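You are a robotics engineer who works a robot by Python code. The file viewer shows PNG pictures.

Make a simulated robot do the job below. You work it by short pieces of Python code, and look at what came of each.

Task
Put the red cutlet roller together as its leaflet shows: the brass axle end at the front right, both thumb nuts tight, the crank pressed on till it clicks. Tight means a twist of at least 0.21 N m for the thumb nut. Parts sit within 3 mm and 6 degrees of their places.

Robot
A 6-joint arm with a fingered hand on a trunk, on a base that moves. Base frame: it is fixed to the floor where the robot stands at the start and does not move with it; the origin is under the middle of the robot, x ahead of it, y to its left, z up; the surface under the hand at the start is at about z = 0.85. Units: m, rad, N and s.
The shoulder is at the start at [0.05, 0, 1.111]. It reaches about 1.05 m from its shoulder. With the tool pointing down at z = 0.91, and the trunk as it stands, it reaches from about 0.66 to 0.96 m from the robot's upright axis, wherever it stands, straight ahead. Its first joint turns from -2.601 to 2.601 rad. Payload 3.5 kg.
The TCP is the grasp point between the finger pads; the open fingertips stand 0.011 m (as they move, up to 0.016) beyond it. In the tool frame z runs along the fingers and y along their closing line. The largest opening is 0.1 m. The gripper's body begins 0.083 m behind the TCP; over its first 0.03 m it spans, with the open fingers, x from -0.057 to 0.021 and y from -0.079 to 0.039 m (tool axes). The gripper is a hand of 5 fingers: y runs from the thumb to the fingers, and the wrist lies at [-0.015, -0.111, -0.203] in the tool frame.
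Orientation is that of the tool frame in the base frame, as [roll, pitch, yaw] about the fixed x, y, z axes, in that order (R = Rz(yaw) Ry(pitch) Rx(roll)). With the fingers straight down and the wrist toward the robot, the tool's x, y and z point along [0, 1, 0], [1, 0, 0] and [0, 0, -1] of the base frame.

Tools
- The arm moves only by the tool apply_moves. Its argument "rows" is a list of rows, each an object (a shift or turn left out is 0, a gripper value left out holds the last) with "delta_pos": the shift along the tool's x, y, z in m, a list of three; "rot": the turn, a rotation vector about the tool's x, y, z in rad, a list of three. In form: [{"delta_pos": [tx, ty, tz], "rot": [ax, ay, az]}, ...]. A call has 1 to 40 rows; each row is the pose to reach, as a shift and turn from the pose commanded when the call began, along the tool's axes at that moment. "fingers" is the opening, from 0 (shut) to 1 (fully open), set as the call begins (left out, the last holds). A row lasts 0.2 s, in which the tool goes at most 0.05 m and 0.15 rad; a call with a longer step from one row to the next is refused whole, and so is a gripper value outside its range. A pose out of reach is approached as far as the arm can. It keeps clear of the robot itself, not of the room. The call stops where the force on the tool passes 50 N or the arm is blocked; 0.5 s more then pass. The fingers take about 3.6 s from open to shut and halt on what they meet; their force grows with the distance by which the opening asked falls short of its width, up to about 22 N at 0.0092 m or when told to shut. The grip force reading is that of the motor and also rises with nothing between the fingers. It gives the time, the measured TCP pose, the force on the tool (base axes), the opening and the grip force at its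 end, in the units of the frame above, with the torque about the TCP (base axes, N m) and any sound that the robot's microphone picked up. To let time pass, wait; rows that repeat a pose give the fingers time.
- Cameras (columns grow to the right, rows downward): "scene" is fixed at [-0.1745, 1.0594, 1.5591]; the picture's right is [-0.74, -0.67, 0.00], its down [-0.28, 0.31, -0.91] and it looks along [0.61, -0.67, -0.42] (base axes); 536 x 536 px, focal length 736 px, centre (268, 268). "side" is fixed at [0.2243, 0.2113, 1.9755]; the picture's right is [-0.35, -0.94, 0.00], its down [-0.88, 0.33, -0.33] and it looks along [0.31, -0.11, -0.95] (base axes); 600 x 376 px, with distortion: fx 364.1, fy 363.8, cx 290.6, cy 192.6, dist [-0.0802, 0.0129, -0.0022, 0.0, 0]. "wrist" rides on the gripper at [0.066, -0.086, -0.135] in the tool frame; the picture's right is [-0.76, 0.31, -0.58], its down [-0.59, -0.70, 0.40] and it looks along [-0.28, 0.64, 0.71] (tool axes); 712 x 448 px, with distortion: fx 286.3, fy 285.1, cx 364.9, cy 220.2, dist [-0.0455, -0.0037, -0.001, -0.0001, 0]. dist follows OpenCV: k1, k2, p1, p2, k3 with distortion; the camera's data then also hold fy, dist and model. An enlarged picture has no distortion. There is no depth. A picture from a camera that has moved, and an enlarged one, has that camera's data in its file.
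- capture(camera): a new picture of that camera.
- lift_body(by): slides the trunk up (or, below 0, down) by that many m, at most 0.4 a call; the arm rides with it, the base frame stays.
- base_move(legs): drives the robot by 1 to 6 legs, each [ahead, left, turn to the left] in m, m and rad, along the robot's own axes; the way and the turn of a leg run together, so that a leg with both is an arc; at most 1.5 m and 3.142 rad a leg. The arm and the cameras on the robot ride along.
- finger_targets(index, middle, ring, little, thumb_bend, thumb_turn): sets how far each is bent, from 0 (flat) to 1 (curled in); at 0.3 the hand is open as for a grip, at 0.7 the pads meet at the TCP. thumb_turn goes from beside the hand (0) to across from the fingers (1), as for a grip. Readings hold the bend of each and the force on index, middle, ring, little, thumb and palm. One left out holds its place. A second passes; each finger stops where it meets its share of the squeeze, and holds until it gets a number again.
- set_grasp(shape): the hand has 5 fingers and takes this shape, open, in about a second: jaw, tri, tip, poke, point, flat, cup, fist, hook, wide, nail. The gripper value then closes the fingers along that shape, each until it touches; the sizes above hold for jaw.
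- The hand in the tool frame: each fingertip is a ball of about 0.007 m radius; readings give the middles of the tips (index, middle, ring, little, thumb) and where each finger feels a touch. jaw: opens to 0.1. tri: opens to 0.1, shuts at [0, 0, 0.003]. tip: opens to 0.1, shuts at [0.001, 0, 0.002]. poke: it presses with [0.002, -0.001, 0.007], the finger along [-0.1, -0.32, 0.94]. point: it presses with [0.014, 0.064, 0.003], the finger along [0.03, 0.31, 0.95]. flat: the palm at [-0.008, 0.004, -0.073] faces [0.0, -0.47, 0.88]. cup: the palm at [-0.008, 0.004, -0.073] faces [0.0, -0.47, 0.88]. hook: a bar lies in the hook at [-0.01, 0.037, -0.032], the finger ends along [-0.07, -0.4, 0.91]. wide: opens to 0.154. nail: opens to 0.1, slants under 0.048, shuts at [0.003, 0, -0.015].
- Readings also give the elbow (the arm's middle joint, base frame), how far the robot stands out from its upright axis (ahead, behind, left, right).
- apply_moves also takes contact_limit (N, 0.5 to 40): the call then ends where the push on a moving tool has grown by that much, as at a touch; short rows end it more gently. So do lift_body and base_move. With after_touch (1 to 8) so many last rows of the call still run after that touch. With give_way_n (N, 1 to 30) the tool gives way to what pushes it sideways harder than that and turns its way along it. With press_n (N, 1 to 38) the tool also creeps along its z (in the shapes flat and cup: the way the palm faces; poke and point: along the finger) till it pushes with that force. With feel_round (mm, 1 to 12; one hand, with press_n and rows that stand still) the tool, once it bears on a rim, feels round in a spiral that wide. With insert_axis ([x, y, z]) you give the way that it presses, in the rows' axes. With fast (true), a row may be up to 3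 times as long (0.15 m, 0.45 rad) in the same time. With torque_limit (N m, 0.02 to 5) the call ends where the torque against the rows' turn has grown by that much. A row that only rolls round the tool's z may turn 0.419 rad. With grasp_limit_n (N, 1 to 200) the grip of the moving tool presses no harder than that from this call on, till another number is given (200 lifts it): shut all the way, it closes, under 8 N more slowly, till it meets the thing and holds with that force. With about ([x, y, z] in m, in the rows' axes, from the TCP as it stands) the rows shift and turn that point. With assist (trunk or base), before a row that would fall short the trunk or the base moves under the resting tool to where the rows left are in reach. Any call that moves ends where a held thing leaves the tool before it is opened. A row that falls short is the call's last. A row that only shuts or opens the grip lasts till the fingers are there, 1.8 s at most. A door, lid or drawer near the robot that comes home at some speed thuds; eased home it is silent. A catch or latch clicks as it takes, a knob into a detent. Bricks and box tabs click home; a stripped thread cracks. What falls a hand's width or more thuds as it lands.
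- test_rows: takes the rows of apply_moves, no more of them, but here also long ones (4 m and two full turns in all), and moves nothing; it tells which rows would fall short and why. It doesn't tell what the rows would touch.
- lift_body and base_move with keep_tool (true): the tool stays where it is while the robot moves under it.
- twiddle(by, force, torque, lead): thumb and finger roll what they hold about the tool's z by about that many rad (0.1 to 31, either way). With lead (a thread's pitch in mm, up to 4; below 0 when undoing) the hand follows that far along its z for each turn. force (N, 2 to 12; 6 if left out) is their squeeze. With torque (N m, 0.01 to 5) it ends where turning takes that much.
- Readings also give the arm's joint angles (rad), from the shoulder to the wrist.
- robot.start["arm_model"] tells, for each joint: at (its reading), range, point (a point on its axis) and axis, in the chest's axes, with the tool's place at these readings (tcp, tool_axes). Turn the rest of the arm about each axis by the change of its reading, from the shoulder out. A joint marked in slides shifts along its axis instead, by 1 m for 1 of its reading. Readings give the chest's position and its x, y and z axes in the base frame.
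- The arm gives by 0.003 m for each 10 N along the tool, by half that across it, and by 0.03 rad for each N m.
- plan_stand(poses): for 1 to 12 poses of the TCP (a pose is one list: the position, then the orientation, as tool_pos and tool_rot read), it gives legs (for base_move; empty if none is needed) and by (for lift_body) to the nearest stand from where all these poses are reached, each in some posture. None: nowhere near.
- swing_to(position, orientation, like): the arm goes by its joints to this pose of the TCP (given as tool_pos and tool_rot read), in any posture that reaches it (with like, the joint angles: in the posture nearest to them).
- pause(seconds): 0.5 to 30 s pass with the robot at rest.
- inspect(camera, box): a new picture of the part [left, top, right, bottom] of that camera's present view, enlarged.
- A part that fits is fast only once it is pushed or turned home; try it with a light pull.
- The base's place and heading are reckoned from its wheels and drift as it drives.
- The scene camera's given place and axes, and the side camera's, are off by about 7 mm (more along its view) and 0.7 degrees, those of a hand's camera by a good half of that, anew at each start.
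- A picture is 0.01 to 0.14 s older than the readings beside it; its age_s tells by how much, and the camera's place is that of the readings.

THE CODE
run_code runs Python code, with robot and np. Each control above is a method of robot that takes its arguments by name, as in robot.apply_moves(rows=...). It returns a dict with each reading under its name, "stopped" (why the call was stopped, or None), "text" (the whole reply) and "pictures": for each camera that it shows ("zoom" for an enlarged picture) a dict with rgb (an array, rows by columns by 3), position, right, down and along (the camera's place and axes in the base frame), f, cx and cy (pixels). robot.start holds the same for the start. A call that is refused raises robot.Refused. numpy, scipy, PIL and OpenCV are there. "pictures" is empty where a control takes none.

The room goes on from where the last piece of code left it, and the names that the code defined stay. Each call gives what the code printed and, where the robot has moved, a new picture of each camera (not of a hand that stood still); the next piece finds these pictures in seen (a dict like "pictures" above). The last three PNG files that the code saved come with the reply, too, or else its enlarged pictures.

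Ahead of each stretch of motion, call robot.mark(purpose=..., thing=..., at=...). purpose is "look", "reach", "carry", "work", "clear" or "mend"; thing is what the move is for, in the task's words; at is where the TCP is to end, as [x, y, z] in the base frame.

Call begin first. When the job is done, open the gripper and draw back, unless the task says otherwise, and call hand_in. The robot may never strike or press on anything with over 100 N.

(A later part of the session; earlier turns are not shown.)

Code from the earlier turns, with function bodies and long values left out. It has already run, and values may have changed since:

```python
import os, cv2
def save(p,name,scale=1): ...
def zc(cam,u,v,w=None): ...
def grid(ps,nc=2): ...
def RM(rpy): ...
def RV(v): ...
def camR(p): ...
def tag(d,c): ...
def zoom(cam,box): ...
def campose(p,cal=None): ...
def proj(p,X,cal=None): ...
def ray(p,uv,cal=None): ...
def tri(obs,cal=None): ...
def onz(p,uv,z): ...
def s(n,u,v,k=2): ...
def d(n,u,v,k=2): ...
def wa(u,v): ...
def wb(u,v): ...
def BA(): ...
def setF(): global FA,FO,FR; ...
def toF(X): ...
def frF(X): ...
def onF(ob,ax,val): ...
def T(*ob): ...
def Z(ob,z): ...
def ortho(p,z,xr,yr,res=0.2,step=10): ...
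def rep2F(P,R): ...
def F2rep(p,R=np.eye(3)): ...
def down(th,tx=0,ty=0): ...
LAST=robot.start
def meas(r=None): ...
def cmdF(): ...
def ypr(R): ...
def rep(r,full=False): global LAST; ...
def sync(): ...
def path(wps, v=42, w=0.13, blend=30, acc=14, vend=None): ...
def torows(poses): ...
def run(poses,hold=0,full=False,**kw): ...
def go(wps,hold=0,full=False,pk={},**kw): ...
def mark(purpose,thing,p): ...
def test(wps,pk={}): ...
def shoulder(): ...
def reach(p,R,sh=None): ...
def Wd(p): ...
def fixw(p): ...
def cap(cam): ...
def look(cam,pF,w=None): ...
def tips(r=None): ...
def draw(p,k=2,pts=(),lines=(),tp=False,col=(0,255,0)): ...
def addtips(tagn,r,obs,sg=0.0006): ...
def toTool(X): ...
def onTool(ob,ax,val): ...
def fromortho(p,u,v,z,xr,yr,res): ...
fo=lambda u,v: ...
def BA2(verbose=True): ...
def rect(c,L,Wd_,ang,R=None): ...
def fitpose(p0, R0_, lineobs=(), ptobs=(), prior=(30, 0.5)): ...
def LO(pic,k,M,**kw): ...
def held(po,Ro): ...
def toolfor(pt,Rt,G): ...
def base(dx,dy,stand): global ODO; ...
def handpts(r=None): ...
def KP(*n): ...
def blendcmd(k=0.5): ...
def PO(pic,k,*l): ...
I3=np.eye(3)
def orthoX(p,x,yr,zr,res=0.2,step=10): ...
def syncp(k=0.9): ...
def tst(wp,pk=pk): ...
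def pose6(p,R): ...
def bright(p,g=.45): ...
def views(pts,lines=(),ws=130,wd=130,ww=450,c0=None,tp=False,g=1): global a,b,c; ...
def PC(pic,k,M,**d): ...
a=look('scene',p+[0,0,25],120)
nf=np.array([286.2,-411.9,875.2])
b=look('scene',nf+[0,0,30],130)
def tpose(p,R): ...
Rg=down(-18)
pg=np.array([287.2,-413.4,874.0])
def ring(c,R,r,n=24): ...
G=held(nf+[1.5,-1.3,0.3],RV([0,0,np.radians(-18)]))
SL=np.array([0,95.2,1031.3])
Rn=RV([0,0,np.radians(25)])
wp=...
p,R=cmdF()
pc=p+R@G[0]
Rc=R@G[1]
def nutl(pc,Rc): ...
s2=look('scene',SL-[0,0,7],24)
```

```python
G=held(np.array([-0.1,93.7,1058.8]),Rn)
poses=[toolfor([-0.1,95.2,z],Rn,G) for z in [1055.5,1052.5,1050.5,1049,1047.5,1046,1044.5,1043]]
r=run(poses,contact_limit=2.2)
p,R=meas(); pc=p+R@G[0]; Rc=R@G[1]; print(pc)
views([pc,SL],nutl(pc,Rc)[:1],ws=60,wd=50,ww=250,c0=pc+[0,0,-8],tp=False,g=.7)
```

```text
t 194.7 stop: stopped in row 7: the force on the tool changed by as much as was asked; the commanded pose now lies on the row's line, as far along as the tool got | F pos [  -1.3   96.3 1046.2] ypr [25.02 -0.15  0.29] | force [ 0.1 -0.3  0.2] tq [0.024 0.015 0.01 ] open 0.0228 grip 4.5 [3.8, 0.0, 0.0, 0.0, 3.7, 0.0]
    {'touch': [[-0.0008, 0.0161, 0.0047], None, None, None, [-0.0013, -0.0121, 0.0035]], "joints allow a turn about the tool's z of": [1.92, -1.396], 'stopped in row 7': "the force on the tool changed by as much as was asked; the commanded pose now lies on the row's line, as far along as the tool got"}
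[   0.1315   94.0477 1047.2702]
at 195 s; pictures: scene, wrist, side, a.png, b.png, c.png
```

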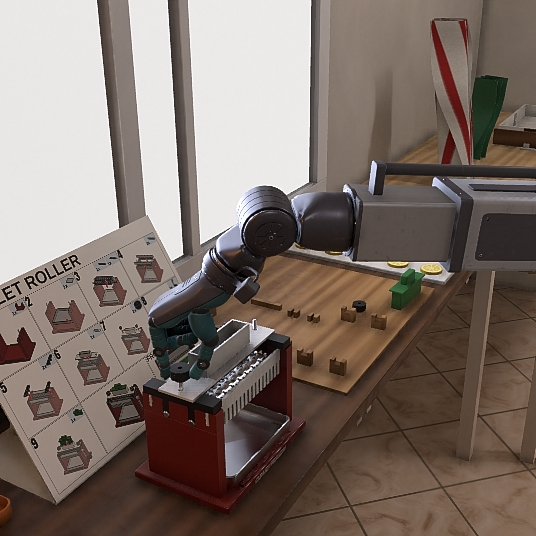

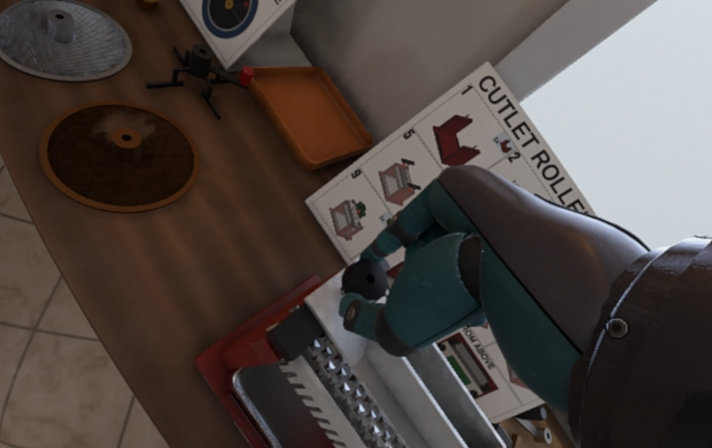

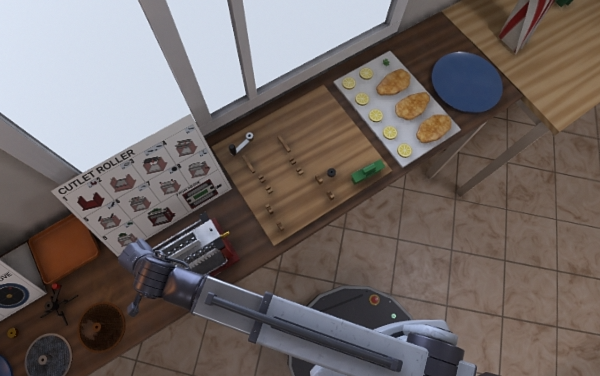

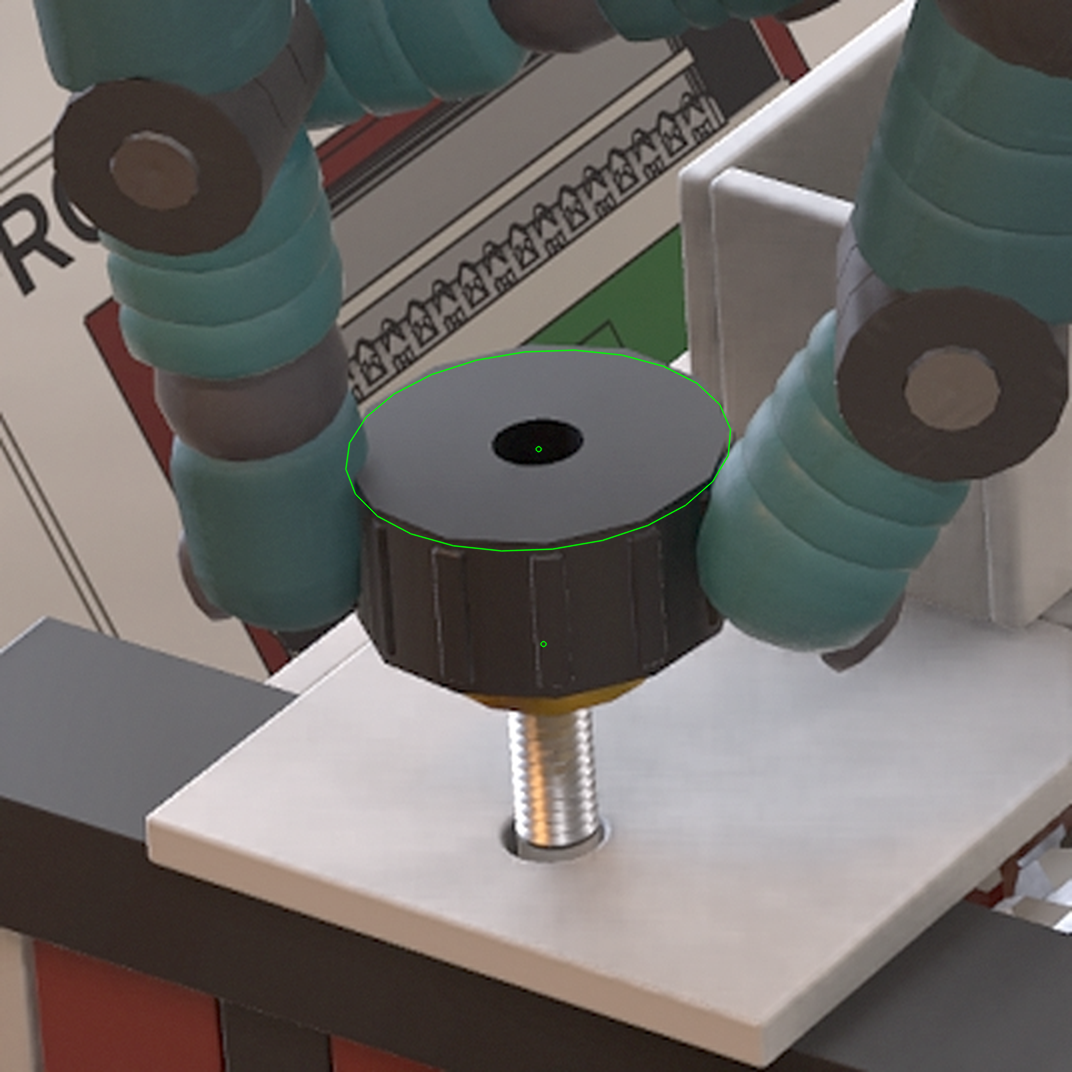

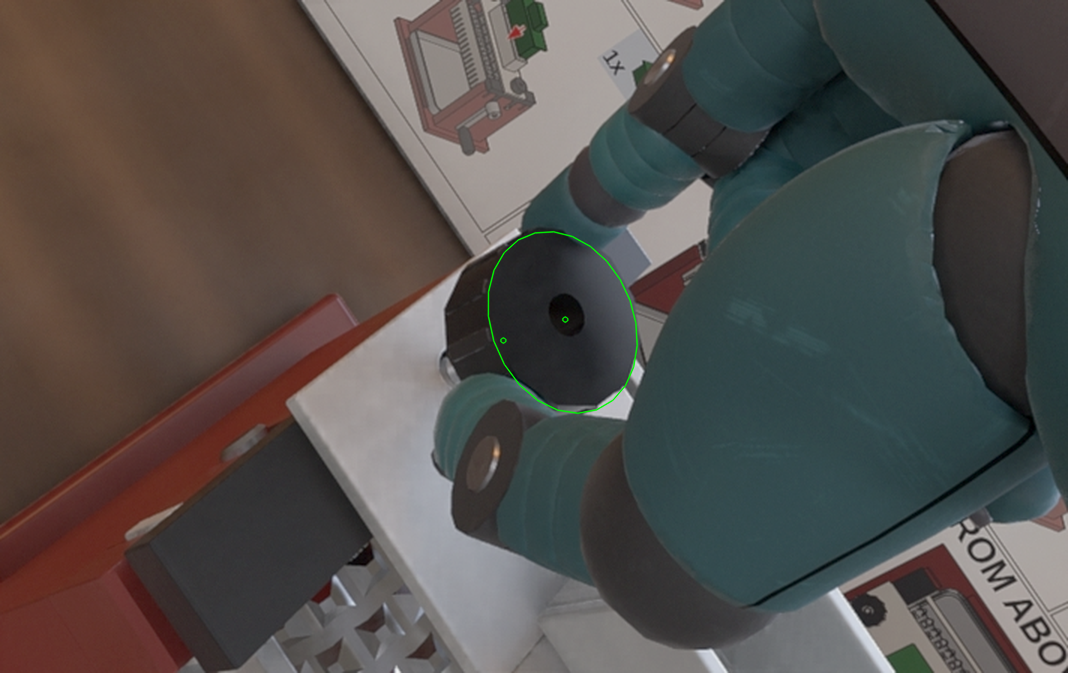

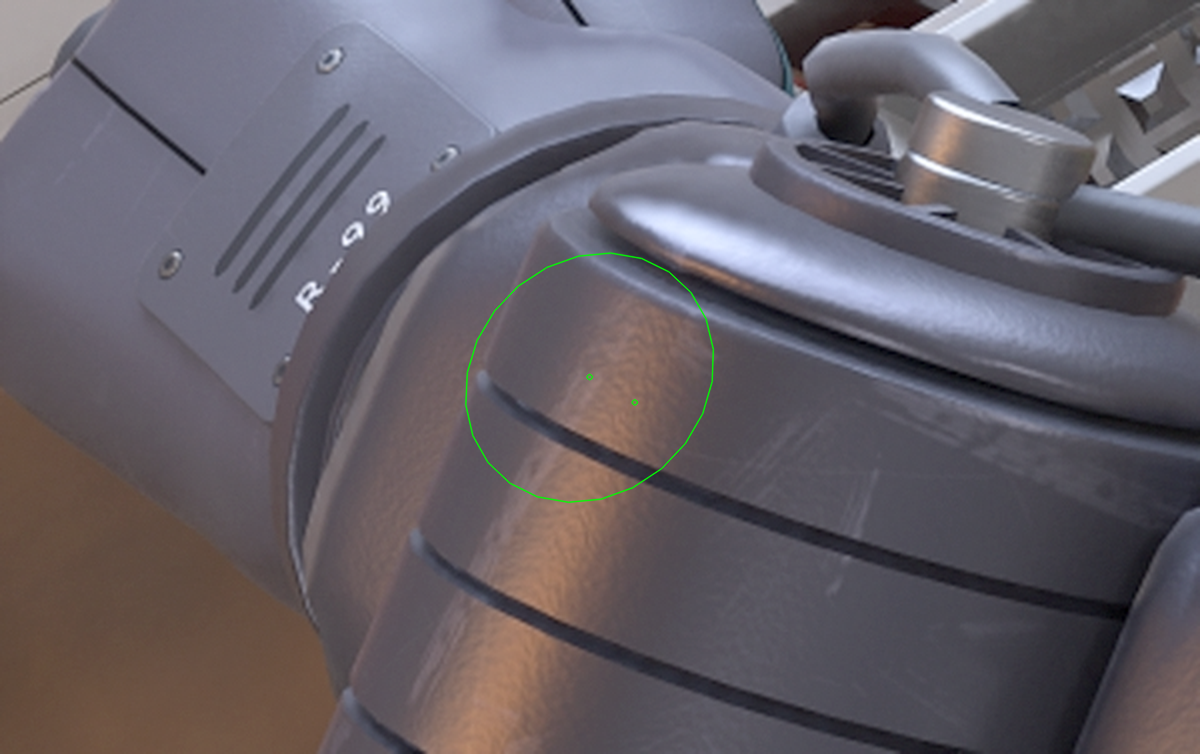

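```python
def darkc(pic,uv,rad,thr=None):
    g=pic['rgb'].astype(float).mean(2); g=cv2.GaussianBlur(g,(0,0),1.0); Y,X=np.mgrid[:g.shape[0],:g.shape[1]]; m=(X+.5-uv[0])**2+(Y+.5-uv[1])**2<rad**2
    thr=thr or (np.percentile(g[m],5)+np.percentile(g[m],80))/2; k=m&(g<thr); return np.array([X[k].mean()+.5,Y[k].mean()+.5])
ua=darkc(a,np.array([538,442])/2,32); ub=darkc(b,np.array([566,315])/1.5,22); print(ua*2,ub*1.5)
print(T((a,ua),(b,ub)))
print(T((a,np.array([760,1022])/2),(b,np.array([286,402])/1.5)), toF(onz(a,np.array([760,1022])/2,1.0148))*1000)
print(onF((a,ua),1,.0952)*1000)
```

```text
[537.7024 442.7571] [565.797  315.4733]
(array([  -0.2,   94.7, 1048.3]), np.float64(0.1))
(array([ -27.8,  107.7, 1014.5]), np.float64(0.6)) [ -27.3241  107.9603 1014.8   ]
[  -0.7224   95.2    1048.6872]
at 195 s; pictures: none, as the robot has not moved
```

```python
p,R=cmdF(); mark('work','thumb nut',p-[0,0,16])
r=run([(p,R)],hold=2,press_n=3,feel_round=1.5,full=True)
p,R=meas(); pc=p+R@G[0]; Rc=R@G[1]; print(pc)
views([pc,SL],nutl(pc,Rc)[:1],ws=60,wd=50,ww=250,c0=SL+[0,0,8],tp=False,g=.7)
```

```text
t 203.1 stop: stopped in row 3: it sank and bears again, or is held from two sides; the commanded pose is now the measured one | F pos [  -1.4   97.  1032.3] ypr [25.02 -0.15  0.29] | force [-0.8  1.7  2. ] tq [ 0.001 -0.041  0.04 ] open 0.0195 grip 7.5 [7.6, 0.0, 0.0, 0.0, 6.9, 0.0]
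    {'mean force': [0.0, 0.52, 1.37], 'touch': [[-0.0002, 0.0148, 0.0042], None, None, None, [-0.0005, -0.0111, 0.0022]], "joints allow a turn about the tool's z of": [1.92, -1.571], 'the tool went since the first touch': [0.0005, 0.002, -0.0131], 'stopped in row 3': 'it sank and bears again, or is held from two sides; the commanded pose is now the measured one'}
time_s: 203.1
tool_pos: [0.4716, 0.5234, 1.0323]
tool_rot: [3.139, -0.005, 2.222]
force: [-1.1, 1.5, 2.0]
mean force: [0.0, 0.52, 1.37]
wrist_torque: [0.01, -0.04, 0.04]
opening: 0.0195
grasp_force: 7.5
shape: tip
bend: [0.59, 1.0, 1.0, 1.0, 0.63, 1.0]
finger forces: [7.6, 0.0, 0.0, 0.0, 6.9, 0.0]
fingertips: [[0.0012, 0.0182, 0.004], [-0.0078, -0.0159, -0.0494], [-0.0226, -0.0195, -0.0548], [-0.0321, -0.0163, -0.0616], [0.0009, -0.0153, 0.0024]]
touch: [[-0.0002, 0.0148, 0.0042], -, -, -, [-0.0005, -0.0111, 0.0022]]
joint angles: [-0.883, 1.625, 0.0, 0.099, -0.155, -0.993, 0.274]
elbow: [0.3286, 0.3664, 1.2292]
joints allow a turn about the tool's z of: [1.92, -1.571]
the tool went since the first touch: [0.0005, 0.002, -0.0131]
trunk travel left (down, up): [-0.7, 0.01]
robot x, y, heading: [-0.025, -0.0043, -0.004]
stands out: [0.551, 0.326, 0.57, 0.31]
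chest position: [-0.0259, -0.0015, 1.2037]
chest axes: [[1.0, -0.0024, 0.0012], [0.0024, 1.0, -0.0018], [-0.0012, 0.0018, 1.0]]
stopped in row 3: it sank and bears again, or is held from two sides; the commanded pose is now the measured one
[  -0.0126   94.7956 1033.3702]
at 203 s; pictures: scene, wrist, side, a.png, b.png, c.png
```

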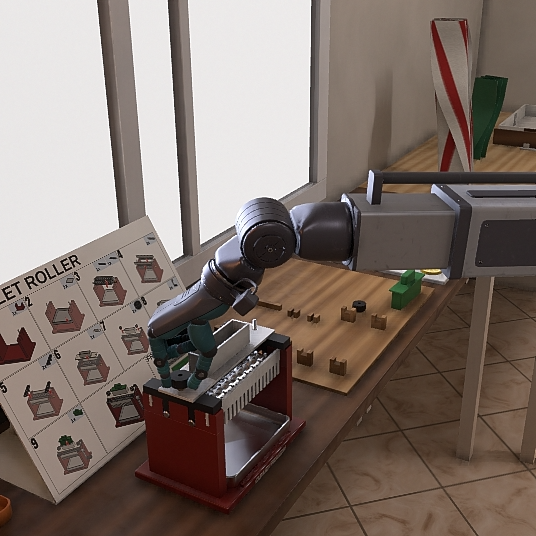

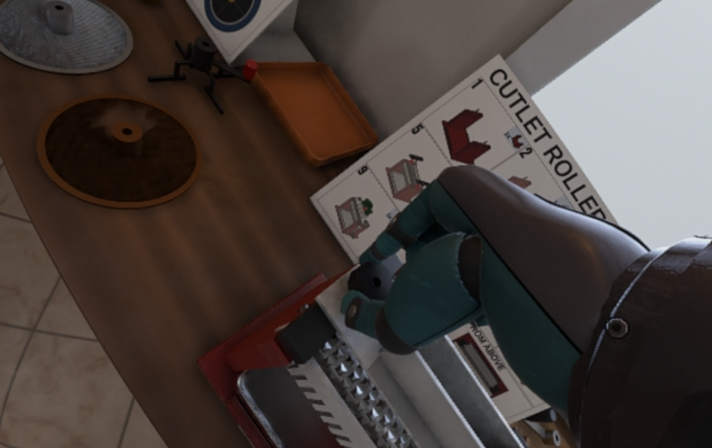

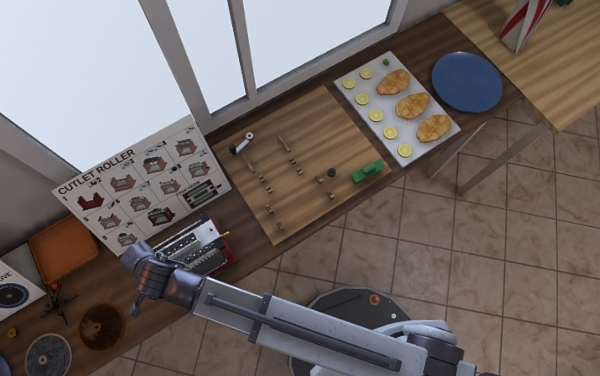

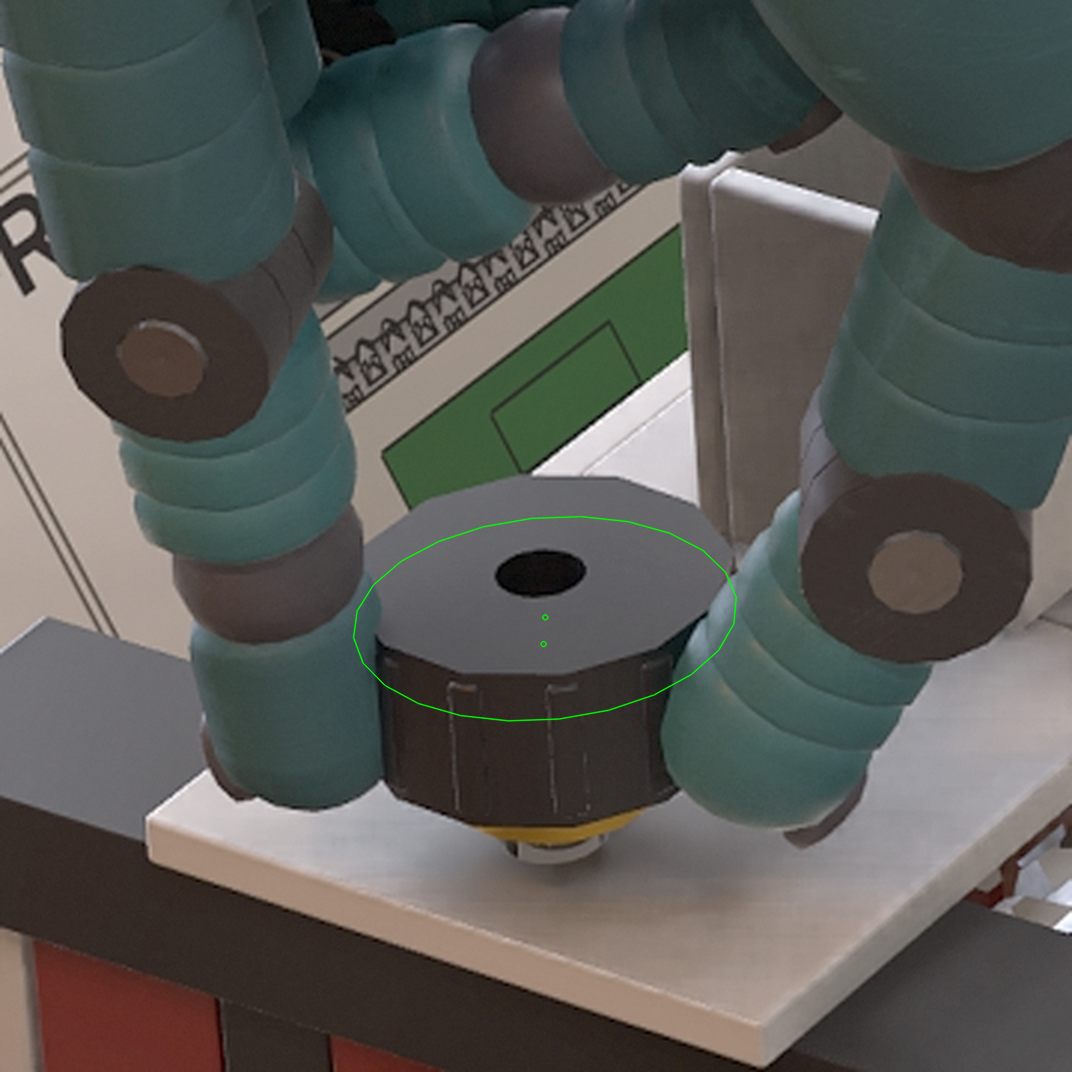

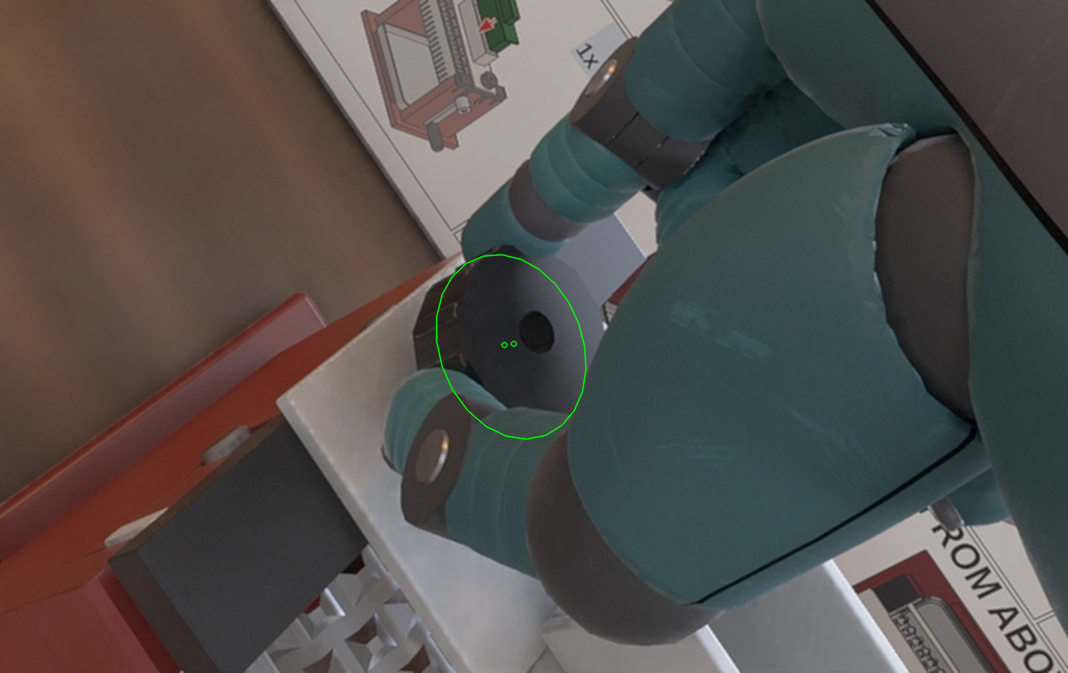

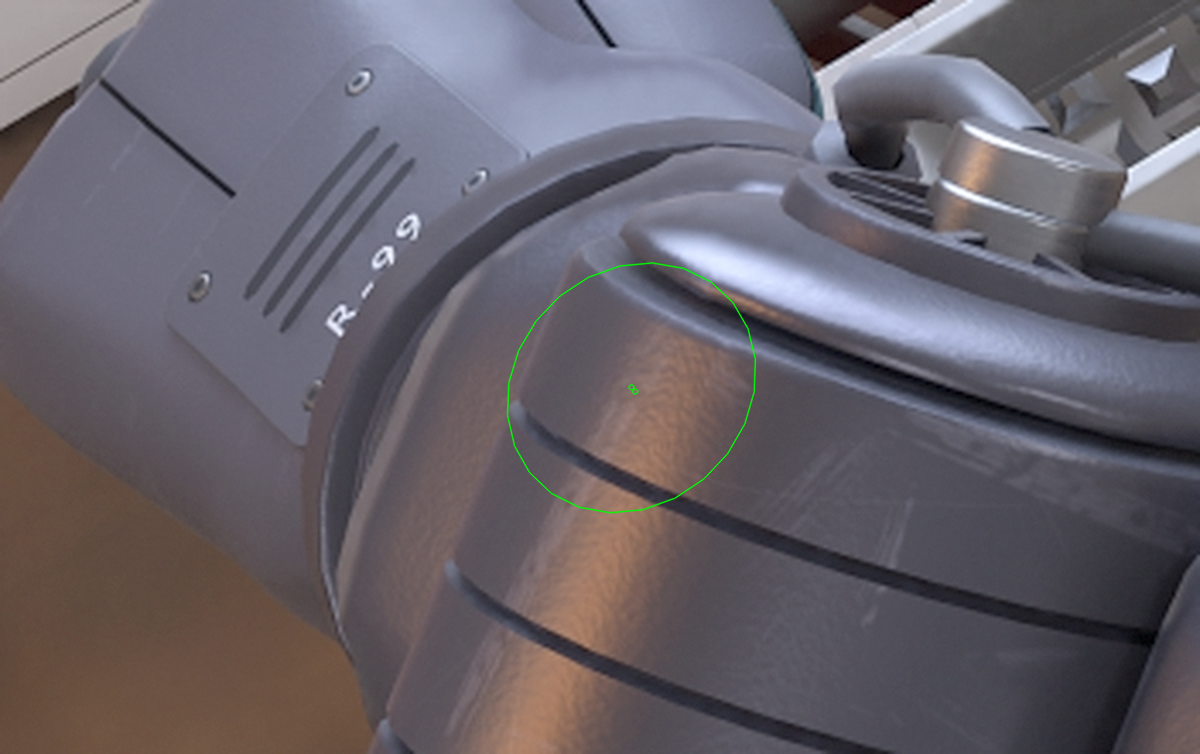

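```python
ua=darkc(a,np.array([541,573])/2,32); ub=darkc(b,np.array([537,332])/1.5,22); X,_=T((a,ua),(b,ub)); p,R=meas(); print(X,R.T@(X-p),onF((a,ua),1,.0952)*1000)
r=rep(robot.twiddle(by=0.8,force=5,torque=0.25,lead=1.0),True); sync()
p,R=meas()
views([SL],[],ws=60,wd=50,ww=250,c0=SL+[0,0,8],tp=False,g=.7)
```

```text
[   0.    95.  1037.3] [-2.411   0.4661 -5.0109] [  -0.1519   95.2    1037.367 ]
t 210.0 stop: None | F pos [  -1.5   97.1 1031.9] ypr [25.02 -0.15  0.29] | force [ 0.7 -0.1 -0.6] tq [-0.02   0.004 -0.02 ] open 0.0223 grip 0.0 [0.0, 0.1, 0.0, 0.0, 0.0, 0.1]
    {'fingers rolled': 0.75, 'strokes': 3}
time_s: 210.0
tool_pos: [0.4715, 0.5235, 1.0319]
tool_rot: [3.139, -0.005, 2.222]
force: [0.7, 0.0, -0.6]
wrist_torque: [-0.02, 0.0, -0.02]
opening: 0.0223
grasp_force: 0.0
shape: tip
bend: [0.57, 0.94, 0.96, 0.99, 0.62, 1.0]
finger forces: [0.0, 0.1, 0.0, 0.0, 0.0, 0.1]
fingertips: [[0.0064, 0.021, 0.0041], [-0.0089, -0.0128, -0.038], [-0.0231, -0.0174, -0.0449], [-0.0327, -0.0159, -0.0542], [-0.006, -0.0201, 0.0033]]
joint angles: [-0.883, 1.625, 0.0, 0.099, -0.157, -0.993, 0.276]
elbow: [0.3297, 0.3631, 1.2281]
trunk travel left (down, up): [-0.7, 0.01]
robot x, y, heading: [-0.025, -0.0043, -0.004]
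stands out: [0.55, 0.326, 0.57, 0.31]
chest position: [-0.0257, -0.0015, 1.2037]
chest axes: [[1.0, -0.0024, 0.001], [0.0024, 1.0, -0.0017], [-0.001, 0.0017, 1.0]]
fingers rolled: 0.75
strokes: 3
at 210 s; pictures: scene, wrist, side, a.png, b.png, c.png
```

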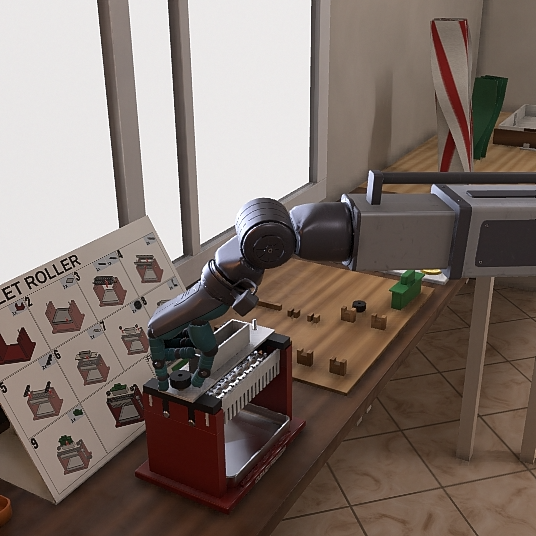

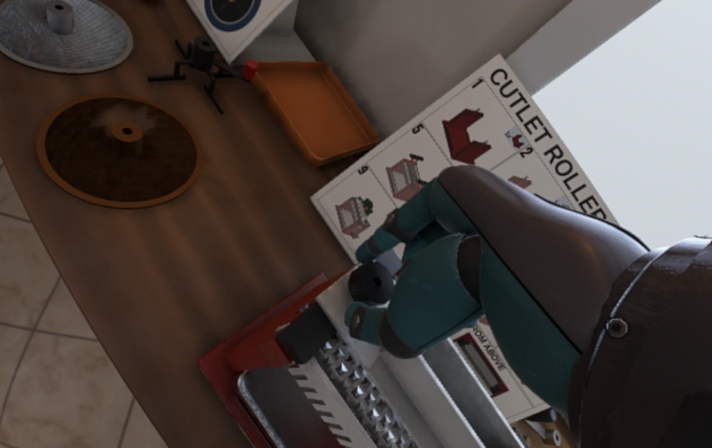

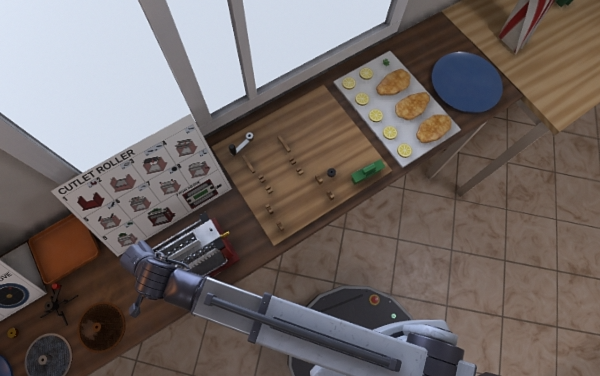

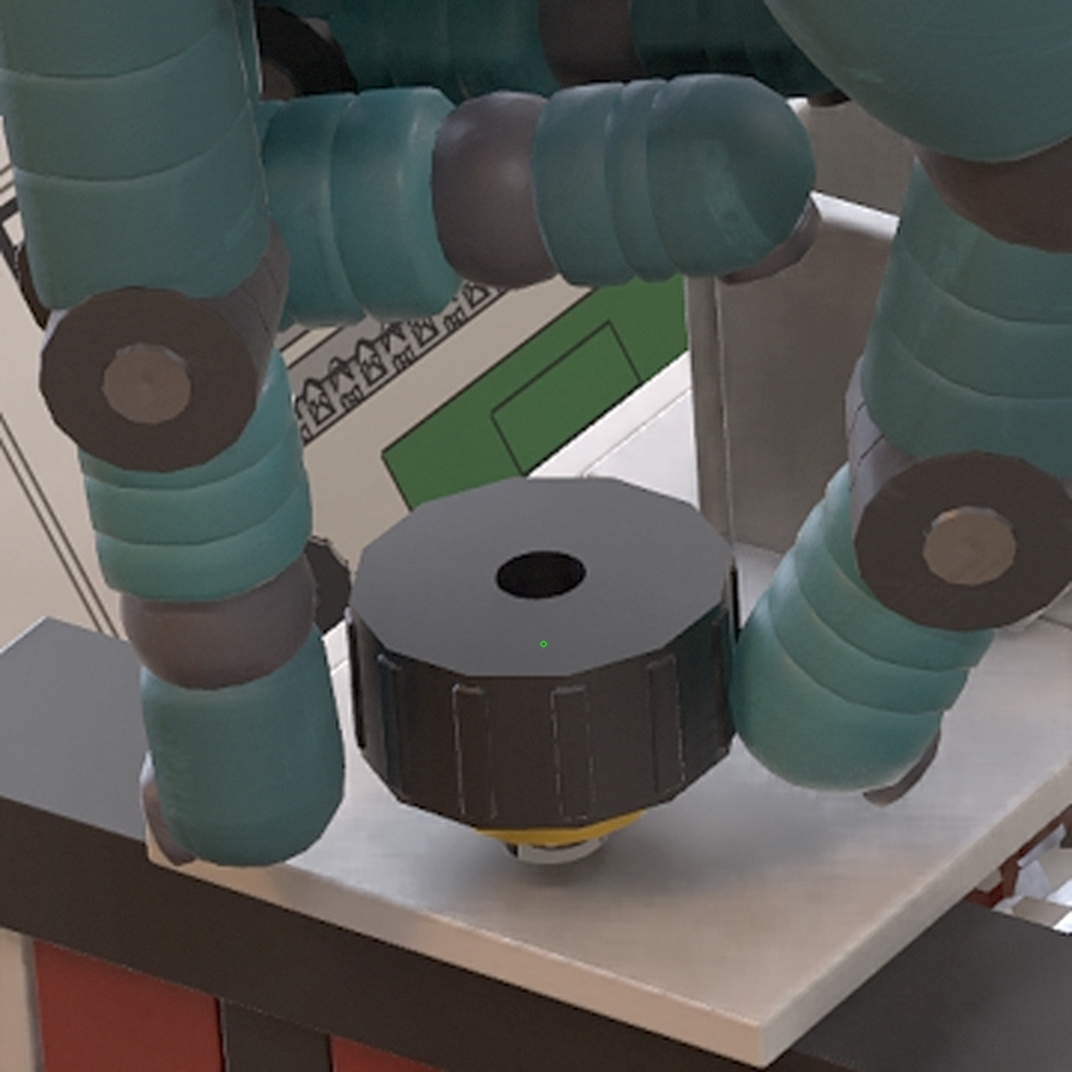

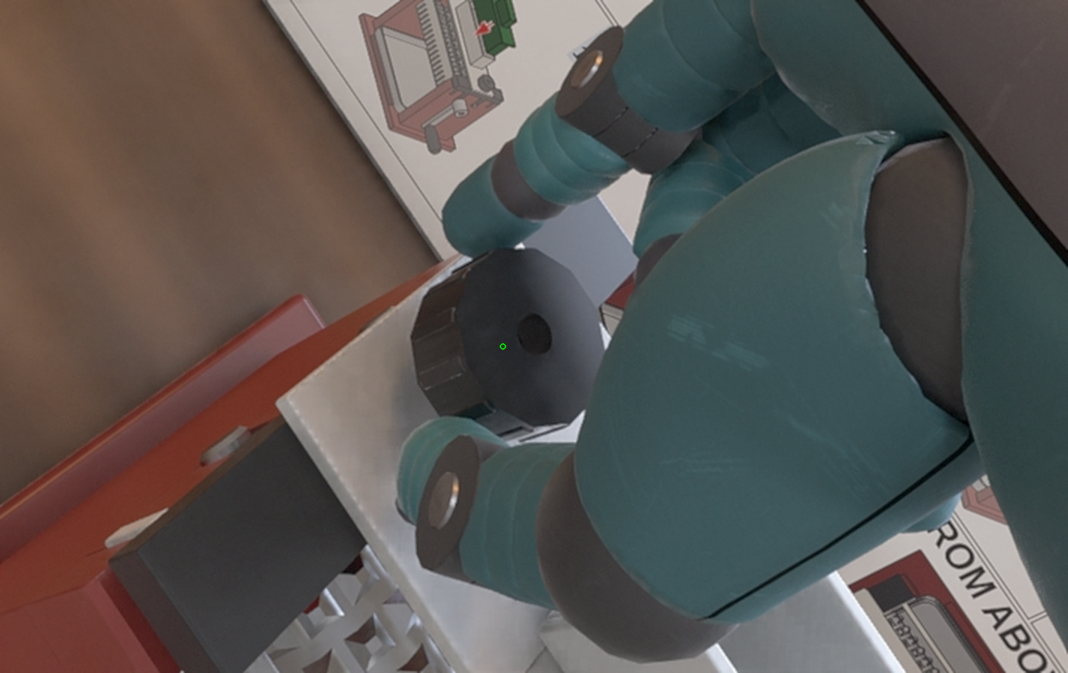

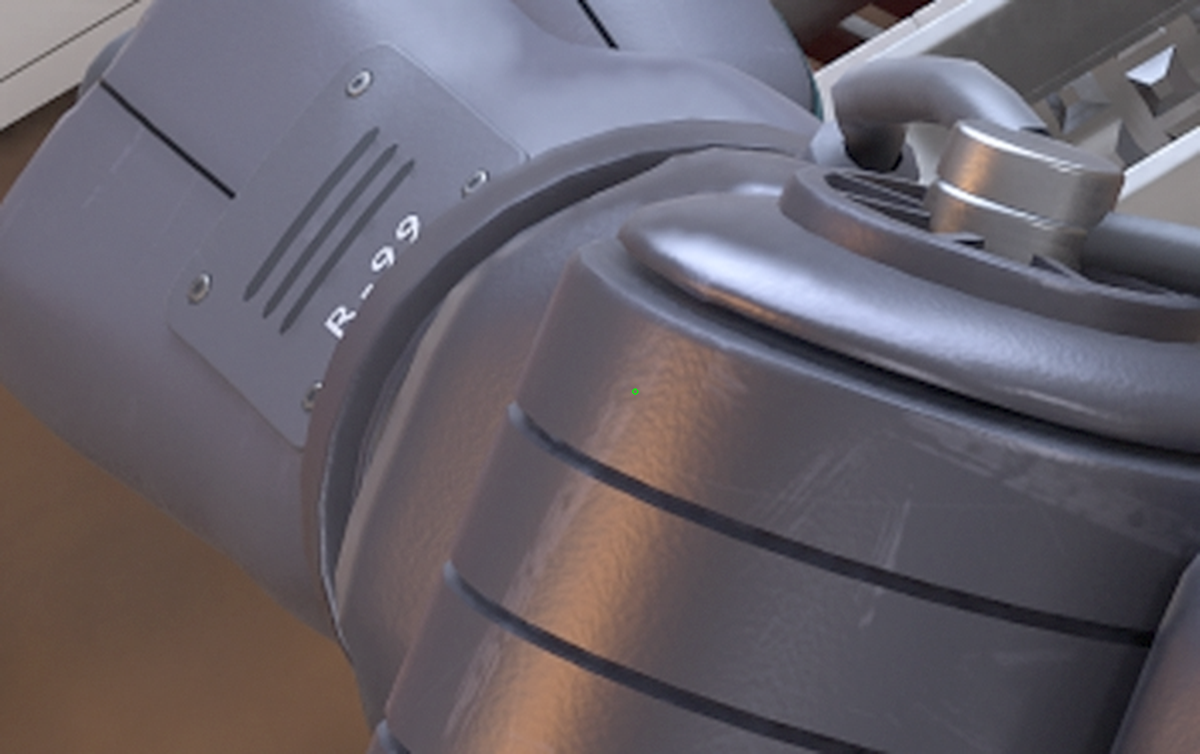

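```python
def nutz(S,z0):
    q=look('scene',np.array([S[0],S[1],z0]),40); uv=proj(q,Wd(np.array([S[0],S[1],z0]))); rad=np.linalg.norm(proj(q,Wd(np.array([S[0],S[1],z0+5])))-uv)
    for _ in range(3): uv=darkc(q,uv,rad)
    X=onF((q,uv),1,S[1]/1000)*1000; print('nut top',np.round(X,2)); return X,q
X,q=nutz(SL,1037)
p,R=cmdF(); pt=np.array([0.2,94.9,X[2]-2.0])
r=run([((p+pt)/2,R),(pt,R)])
r=rep(robot.twiddle(by=6.28,force=5,torque=0.25,lead=1.0)); sync()
X,q=nutz(SL,1036); save(draw(bright(q,.7),2,[X]),'a.png')
```

```text
nut top [  -0.15   95.2  1037.23]
t 210.8 stop: None | F pos [  -0.8   96.4 1035.2] ypr [25.02 -0.15  0.29] | force [-0.3 -0.6 -0.2] tq [-0.003  0.031  0.   ] open 0.0317 grip 0.0 [0.2, 0.1, 0.1, 0.1, 0.0, 0.0]
    {"joints allow a turn about the tool's z of": [1.92, -1.396]}
t 235.3 stop: None | F pos [   0.8   96.5 1034.2] ypr [25.02 -0.15  0.29] | force [-0.1 -0.4 -0.1] tq [0.006 0.029 0.   ] open 0.0217 grip 0.1 [0.0, 0.1, 0.1, 0.0, 0.1, 0.0]
    {'mean force': [-0.25, -0.08, 0.21], 'fingers rolled': 6.283, 'strokes': 11}
nut top [  -0.14   95.2  1035.83]
at 236 s; pictures: scene, wrist, side, a.png
```

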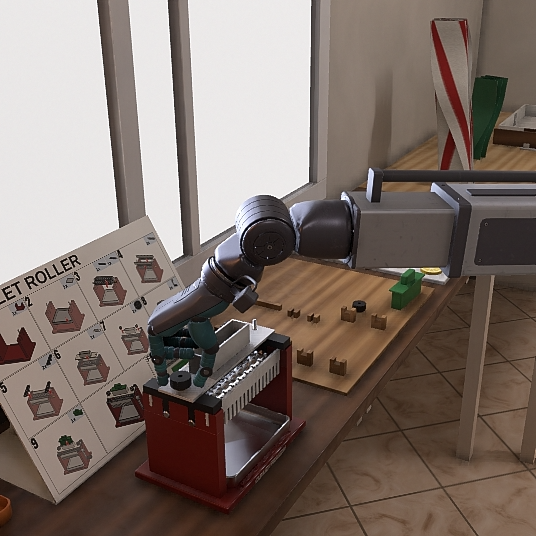

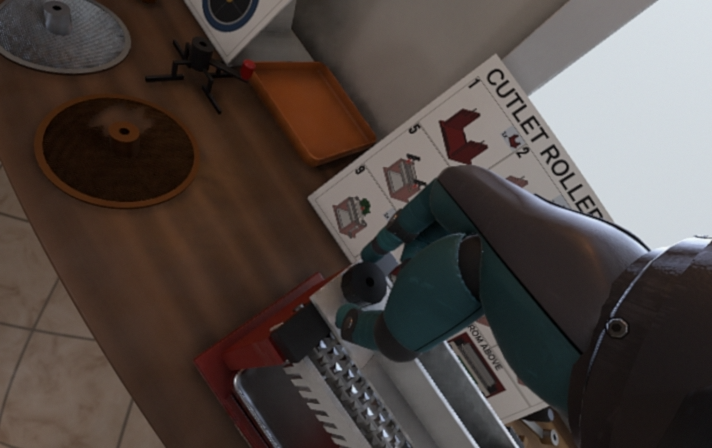

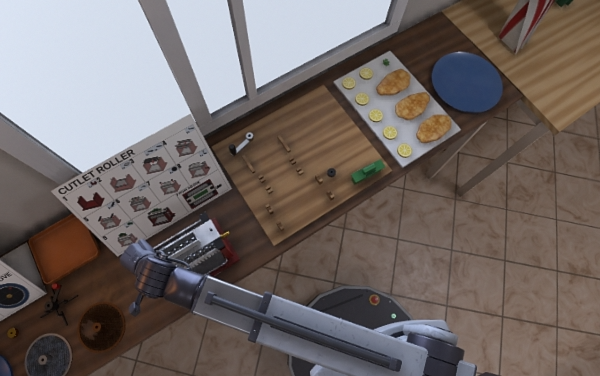

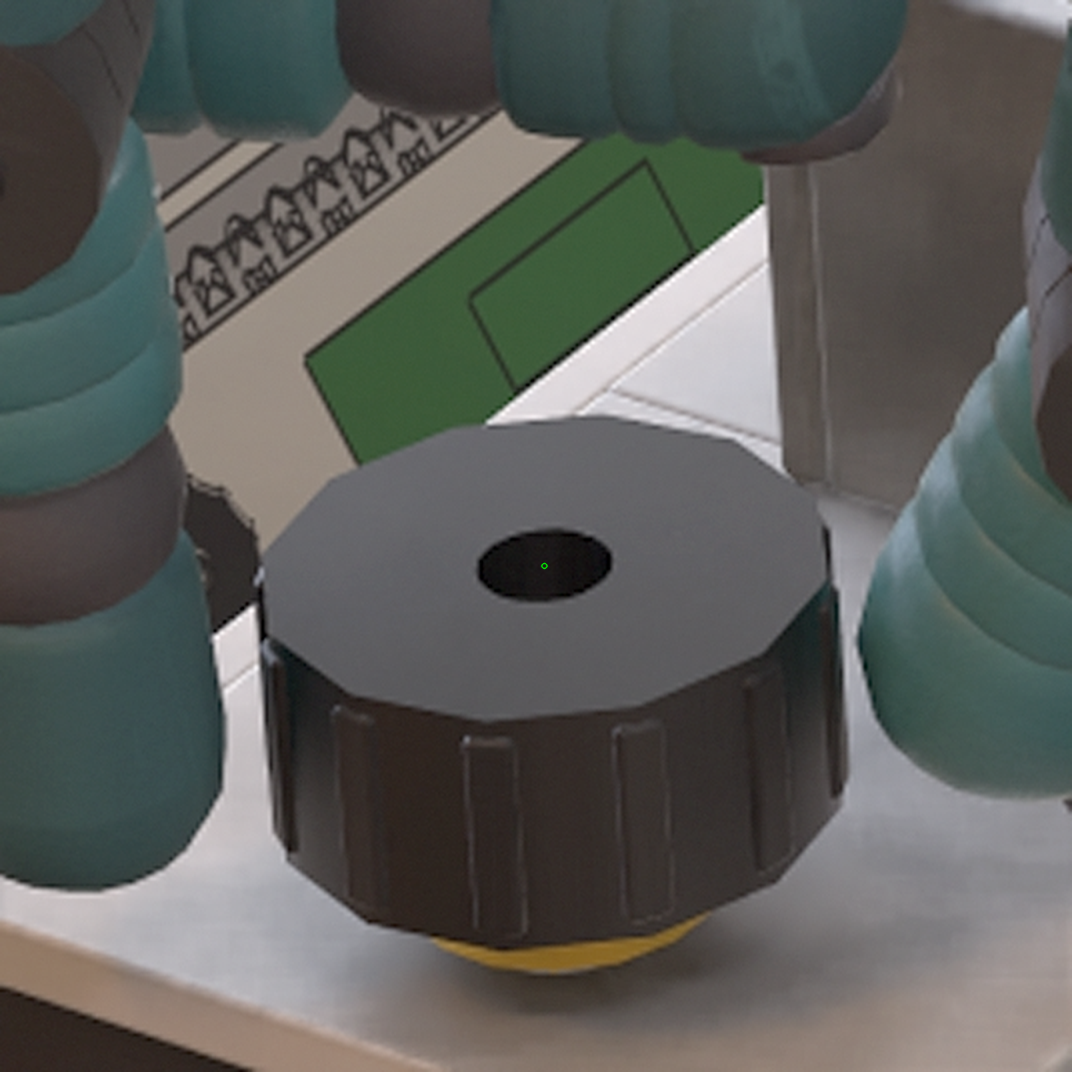

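```python
r=rep(robot.twiddle(by=22,force=5,torque=0.29,lead=1.4),True); sync()
X,q=nutz(SL,1033); save(draw(bright(q,.7),2,[X]),'a.png')
```

```text
t 326.1 stop: it turns too hard, or the strokes slip, at about 0.21 N m | F pos [  -5.6  100.5 1033.4] ypr [45.01 -0.32  0.34] | force [0.2 0.8 0. ] tq [ 0.017 -0.014  0.03 ] open 0.0449 grip 0.1 [0.1, 0.1, 0.1, 0.0, 0.0, 0.0]
    {'fingers rolled': 13.073, 'strokes': 20}
time_s: 326.1
tool_pos: [0.4668, 0.5259, 1.0334]
tool_rot: [3.136, -0.006, 2.571]
force: [0.0, 0.8, 0.0]
wrist_torque: [0.02, -0.01, 0.03]
opening: 0.0449
grasp_force: 0.1
shape: tip
bend: [0.51, 0.91, 0.94, 0.96, 0.51, 1.0]
finger forces: [0.1, 0.1, 0.1, 0.0, 0.0, 0.0]
fingertips: [[0.0002, 0.029, 0.004], [-0.0084, -0.012, -0.032], [-0.0233, -0.0165, -0.0422], [-0.0329, -0.0163, -0.0489], [-0.0001, -0.0298, 0.0016]]
joint angles: [-0.822, 1.625, 0.0, 0.101, 0.138, -0.984, -0.216]
elbow: [0.3537, 0.3465, 1.2289]
trunk travel left (down, up): [-0.7, 0.01]
robot x, y, heading: [-0.025, -0.0043, -0.004]
stands out: [0.556, 0.326, 0.572, 0.31]
chest position: [-0.0256, -0.0016, 1.2037]
chest axes: [[1.0, -0.0024, 0.0009], [0.0024, 1.0, -0.0016], [-0.0009, 0.0016, 1.0]]
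fingers rolled: 13.073
strokes: 20
stopped: it turns too hard, or the strokes slip, at about 0.21 N m
nut top [  -0.18   95.2  1033.72]
at 326 s; pictures: scene, wrist, side, a.png
```

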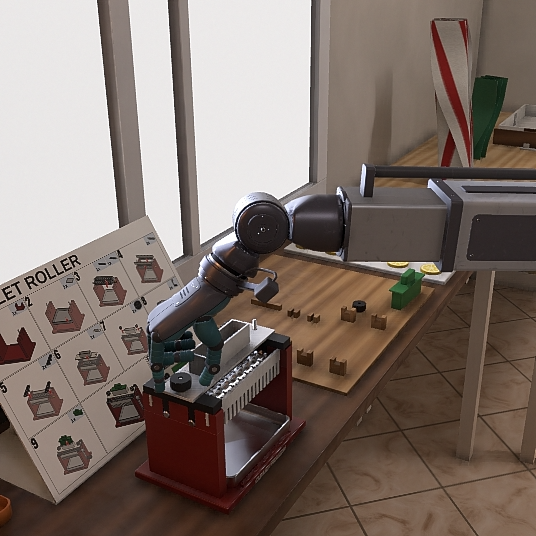

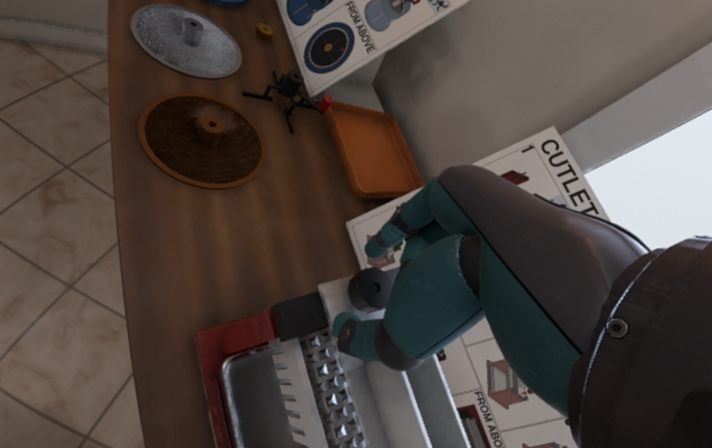

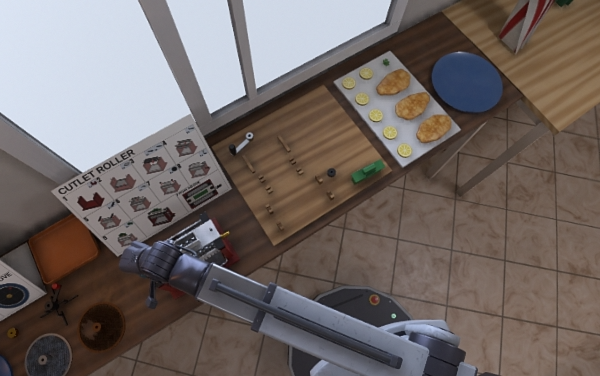

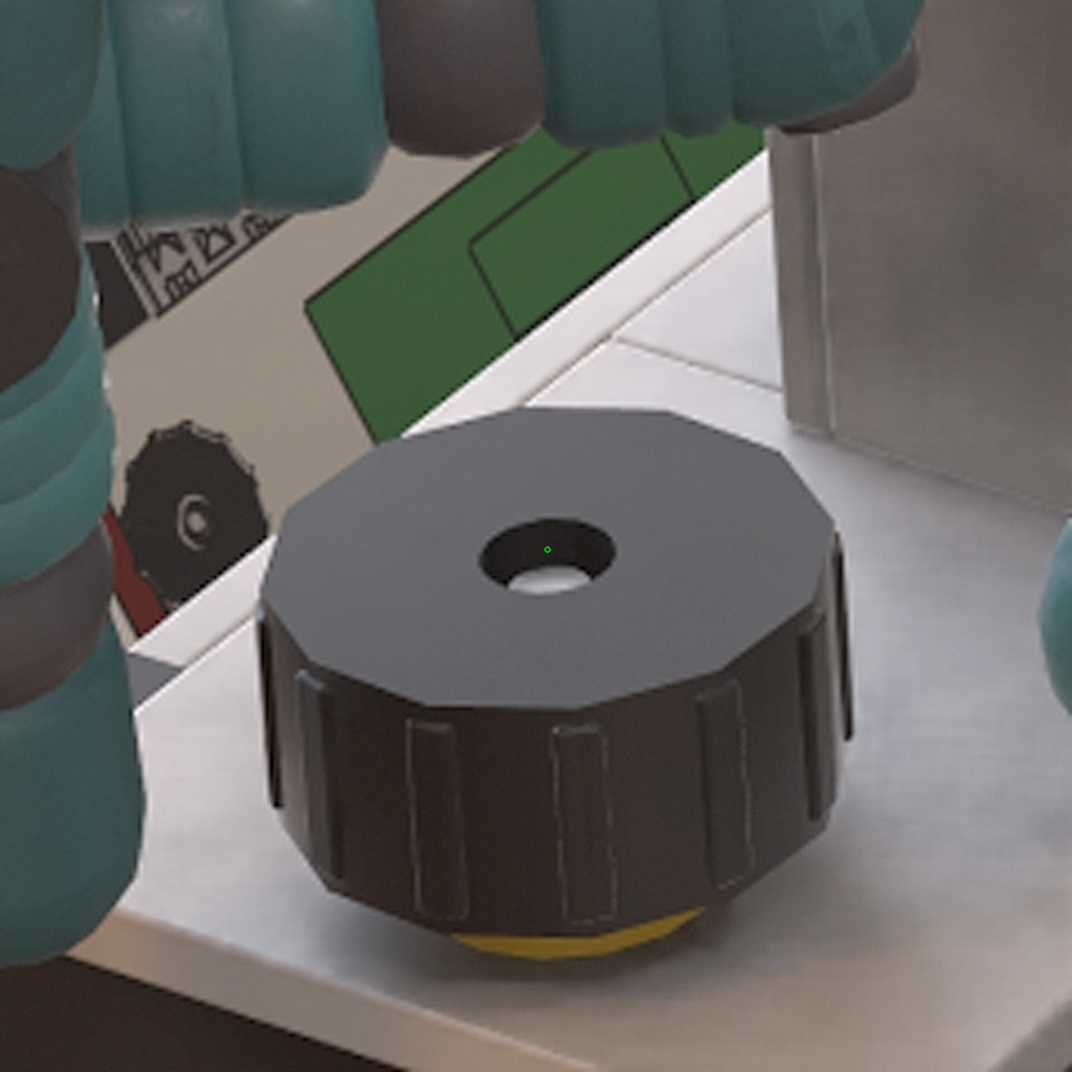

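```python
def nutang(q,k,uvs,S,z):
    an=[]
    for uv in uvs:
        X=toF(onz(q,np.array(uv)/k,z/1000))*1000-S; an.append((round(np.degrees(np.arctan2(X[1],X[0]))%30,1),round(np.hypot(X[0],X[1]),1)))
    print(an); m=np.degrees(np.angle(np.mean([np.exp(12j*np.radians(x[0])) for x in an])))/12; print('vertex at',m%30); return m%30
va=nutang(q,2,[(580,708),(722,672),(425,705),(302,657),(525,406),(672,411),(783,454),(385,441)],SL,1033.35)
th=min([va+15+30*k for k in range(-1,3)],key=lambda x:abs(x-38)); print(th)
pt=np.array([0.4,95.2,1031.8]); mark('work','thumb nut',pt)
r=go([(pt,down(th))],pk=dict(acc=8,v=25,vend=5),fingers=0.38,grasp_limit_n=200)
b=look('wrist',SL,200); save(draw(bright(b,.7),1.5,[[0,95.2,1033.35]],tp=True),'b.png'); print(LAST['fingertips'])
```

```text
[(np.float64(12.9), np.float64(14.1)), (np.float64(12.2), np.float64(14.4)), (np.float64(11.8), np.float64(14.0)), (np.float64(9.6), np.float64(14.1)), (np.float64(10.1), np.float64(14.0)), (np.float64(9.5), np.float64(14.0)), (np.float64(9.9), np.float64(14.1)), (np.float64(10.4), np.float64(13.9))]
vertex at 10.792579578582272
25.79257957858227
t 327.8 stop: None | F pos [   0.4   94.7 1031.8] ypr [25.59 -0.03 -0.06] | force [-0.4 -0.5  0.4] tq [ 0.01  -0.002 -0.02 ] open 0.0367 grip 0.0 [0.0, 0.0, 0.1, 0.1, 0.0, 0.0]
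    {"joints allow a turn about the tool's z of": [1.92, -1.396]}
[[-0.0003, 0.0246, 0.0038], [-0.0087, -0.0109, -0.0319], [-0.0242, -0.017, -0.0406], [-0.0329, -0.0163, -0.0489], [-0.0002, -0.0273, 0.0025]]
at 328 s; pictures: scene, wrist, side, b.png
```

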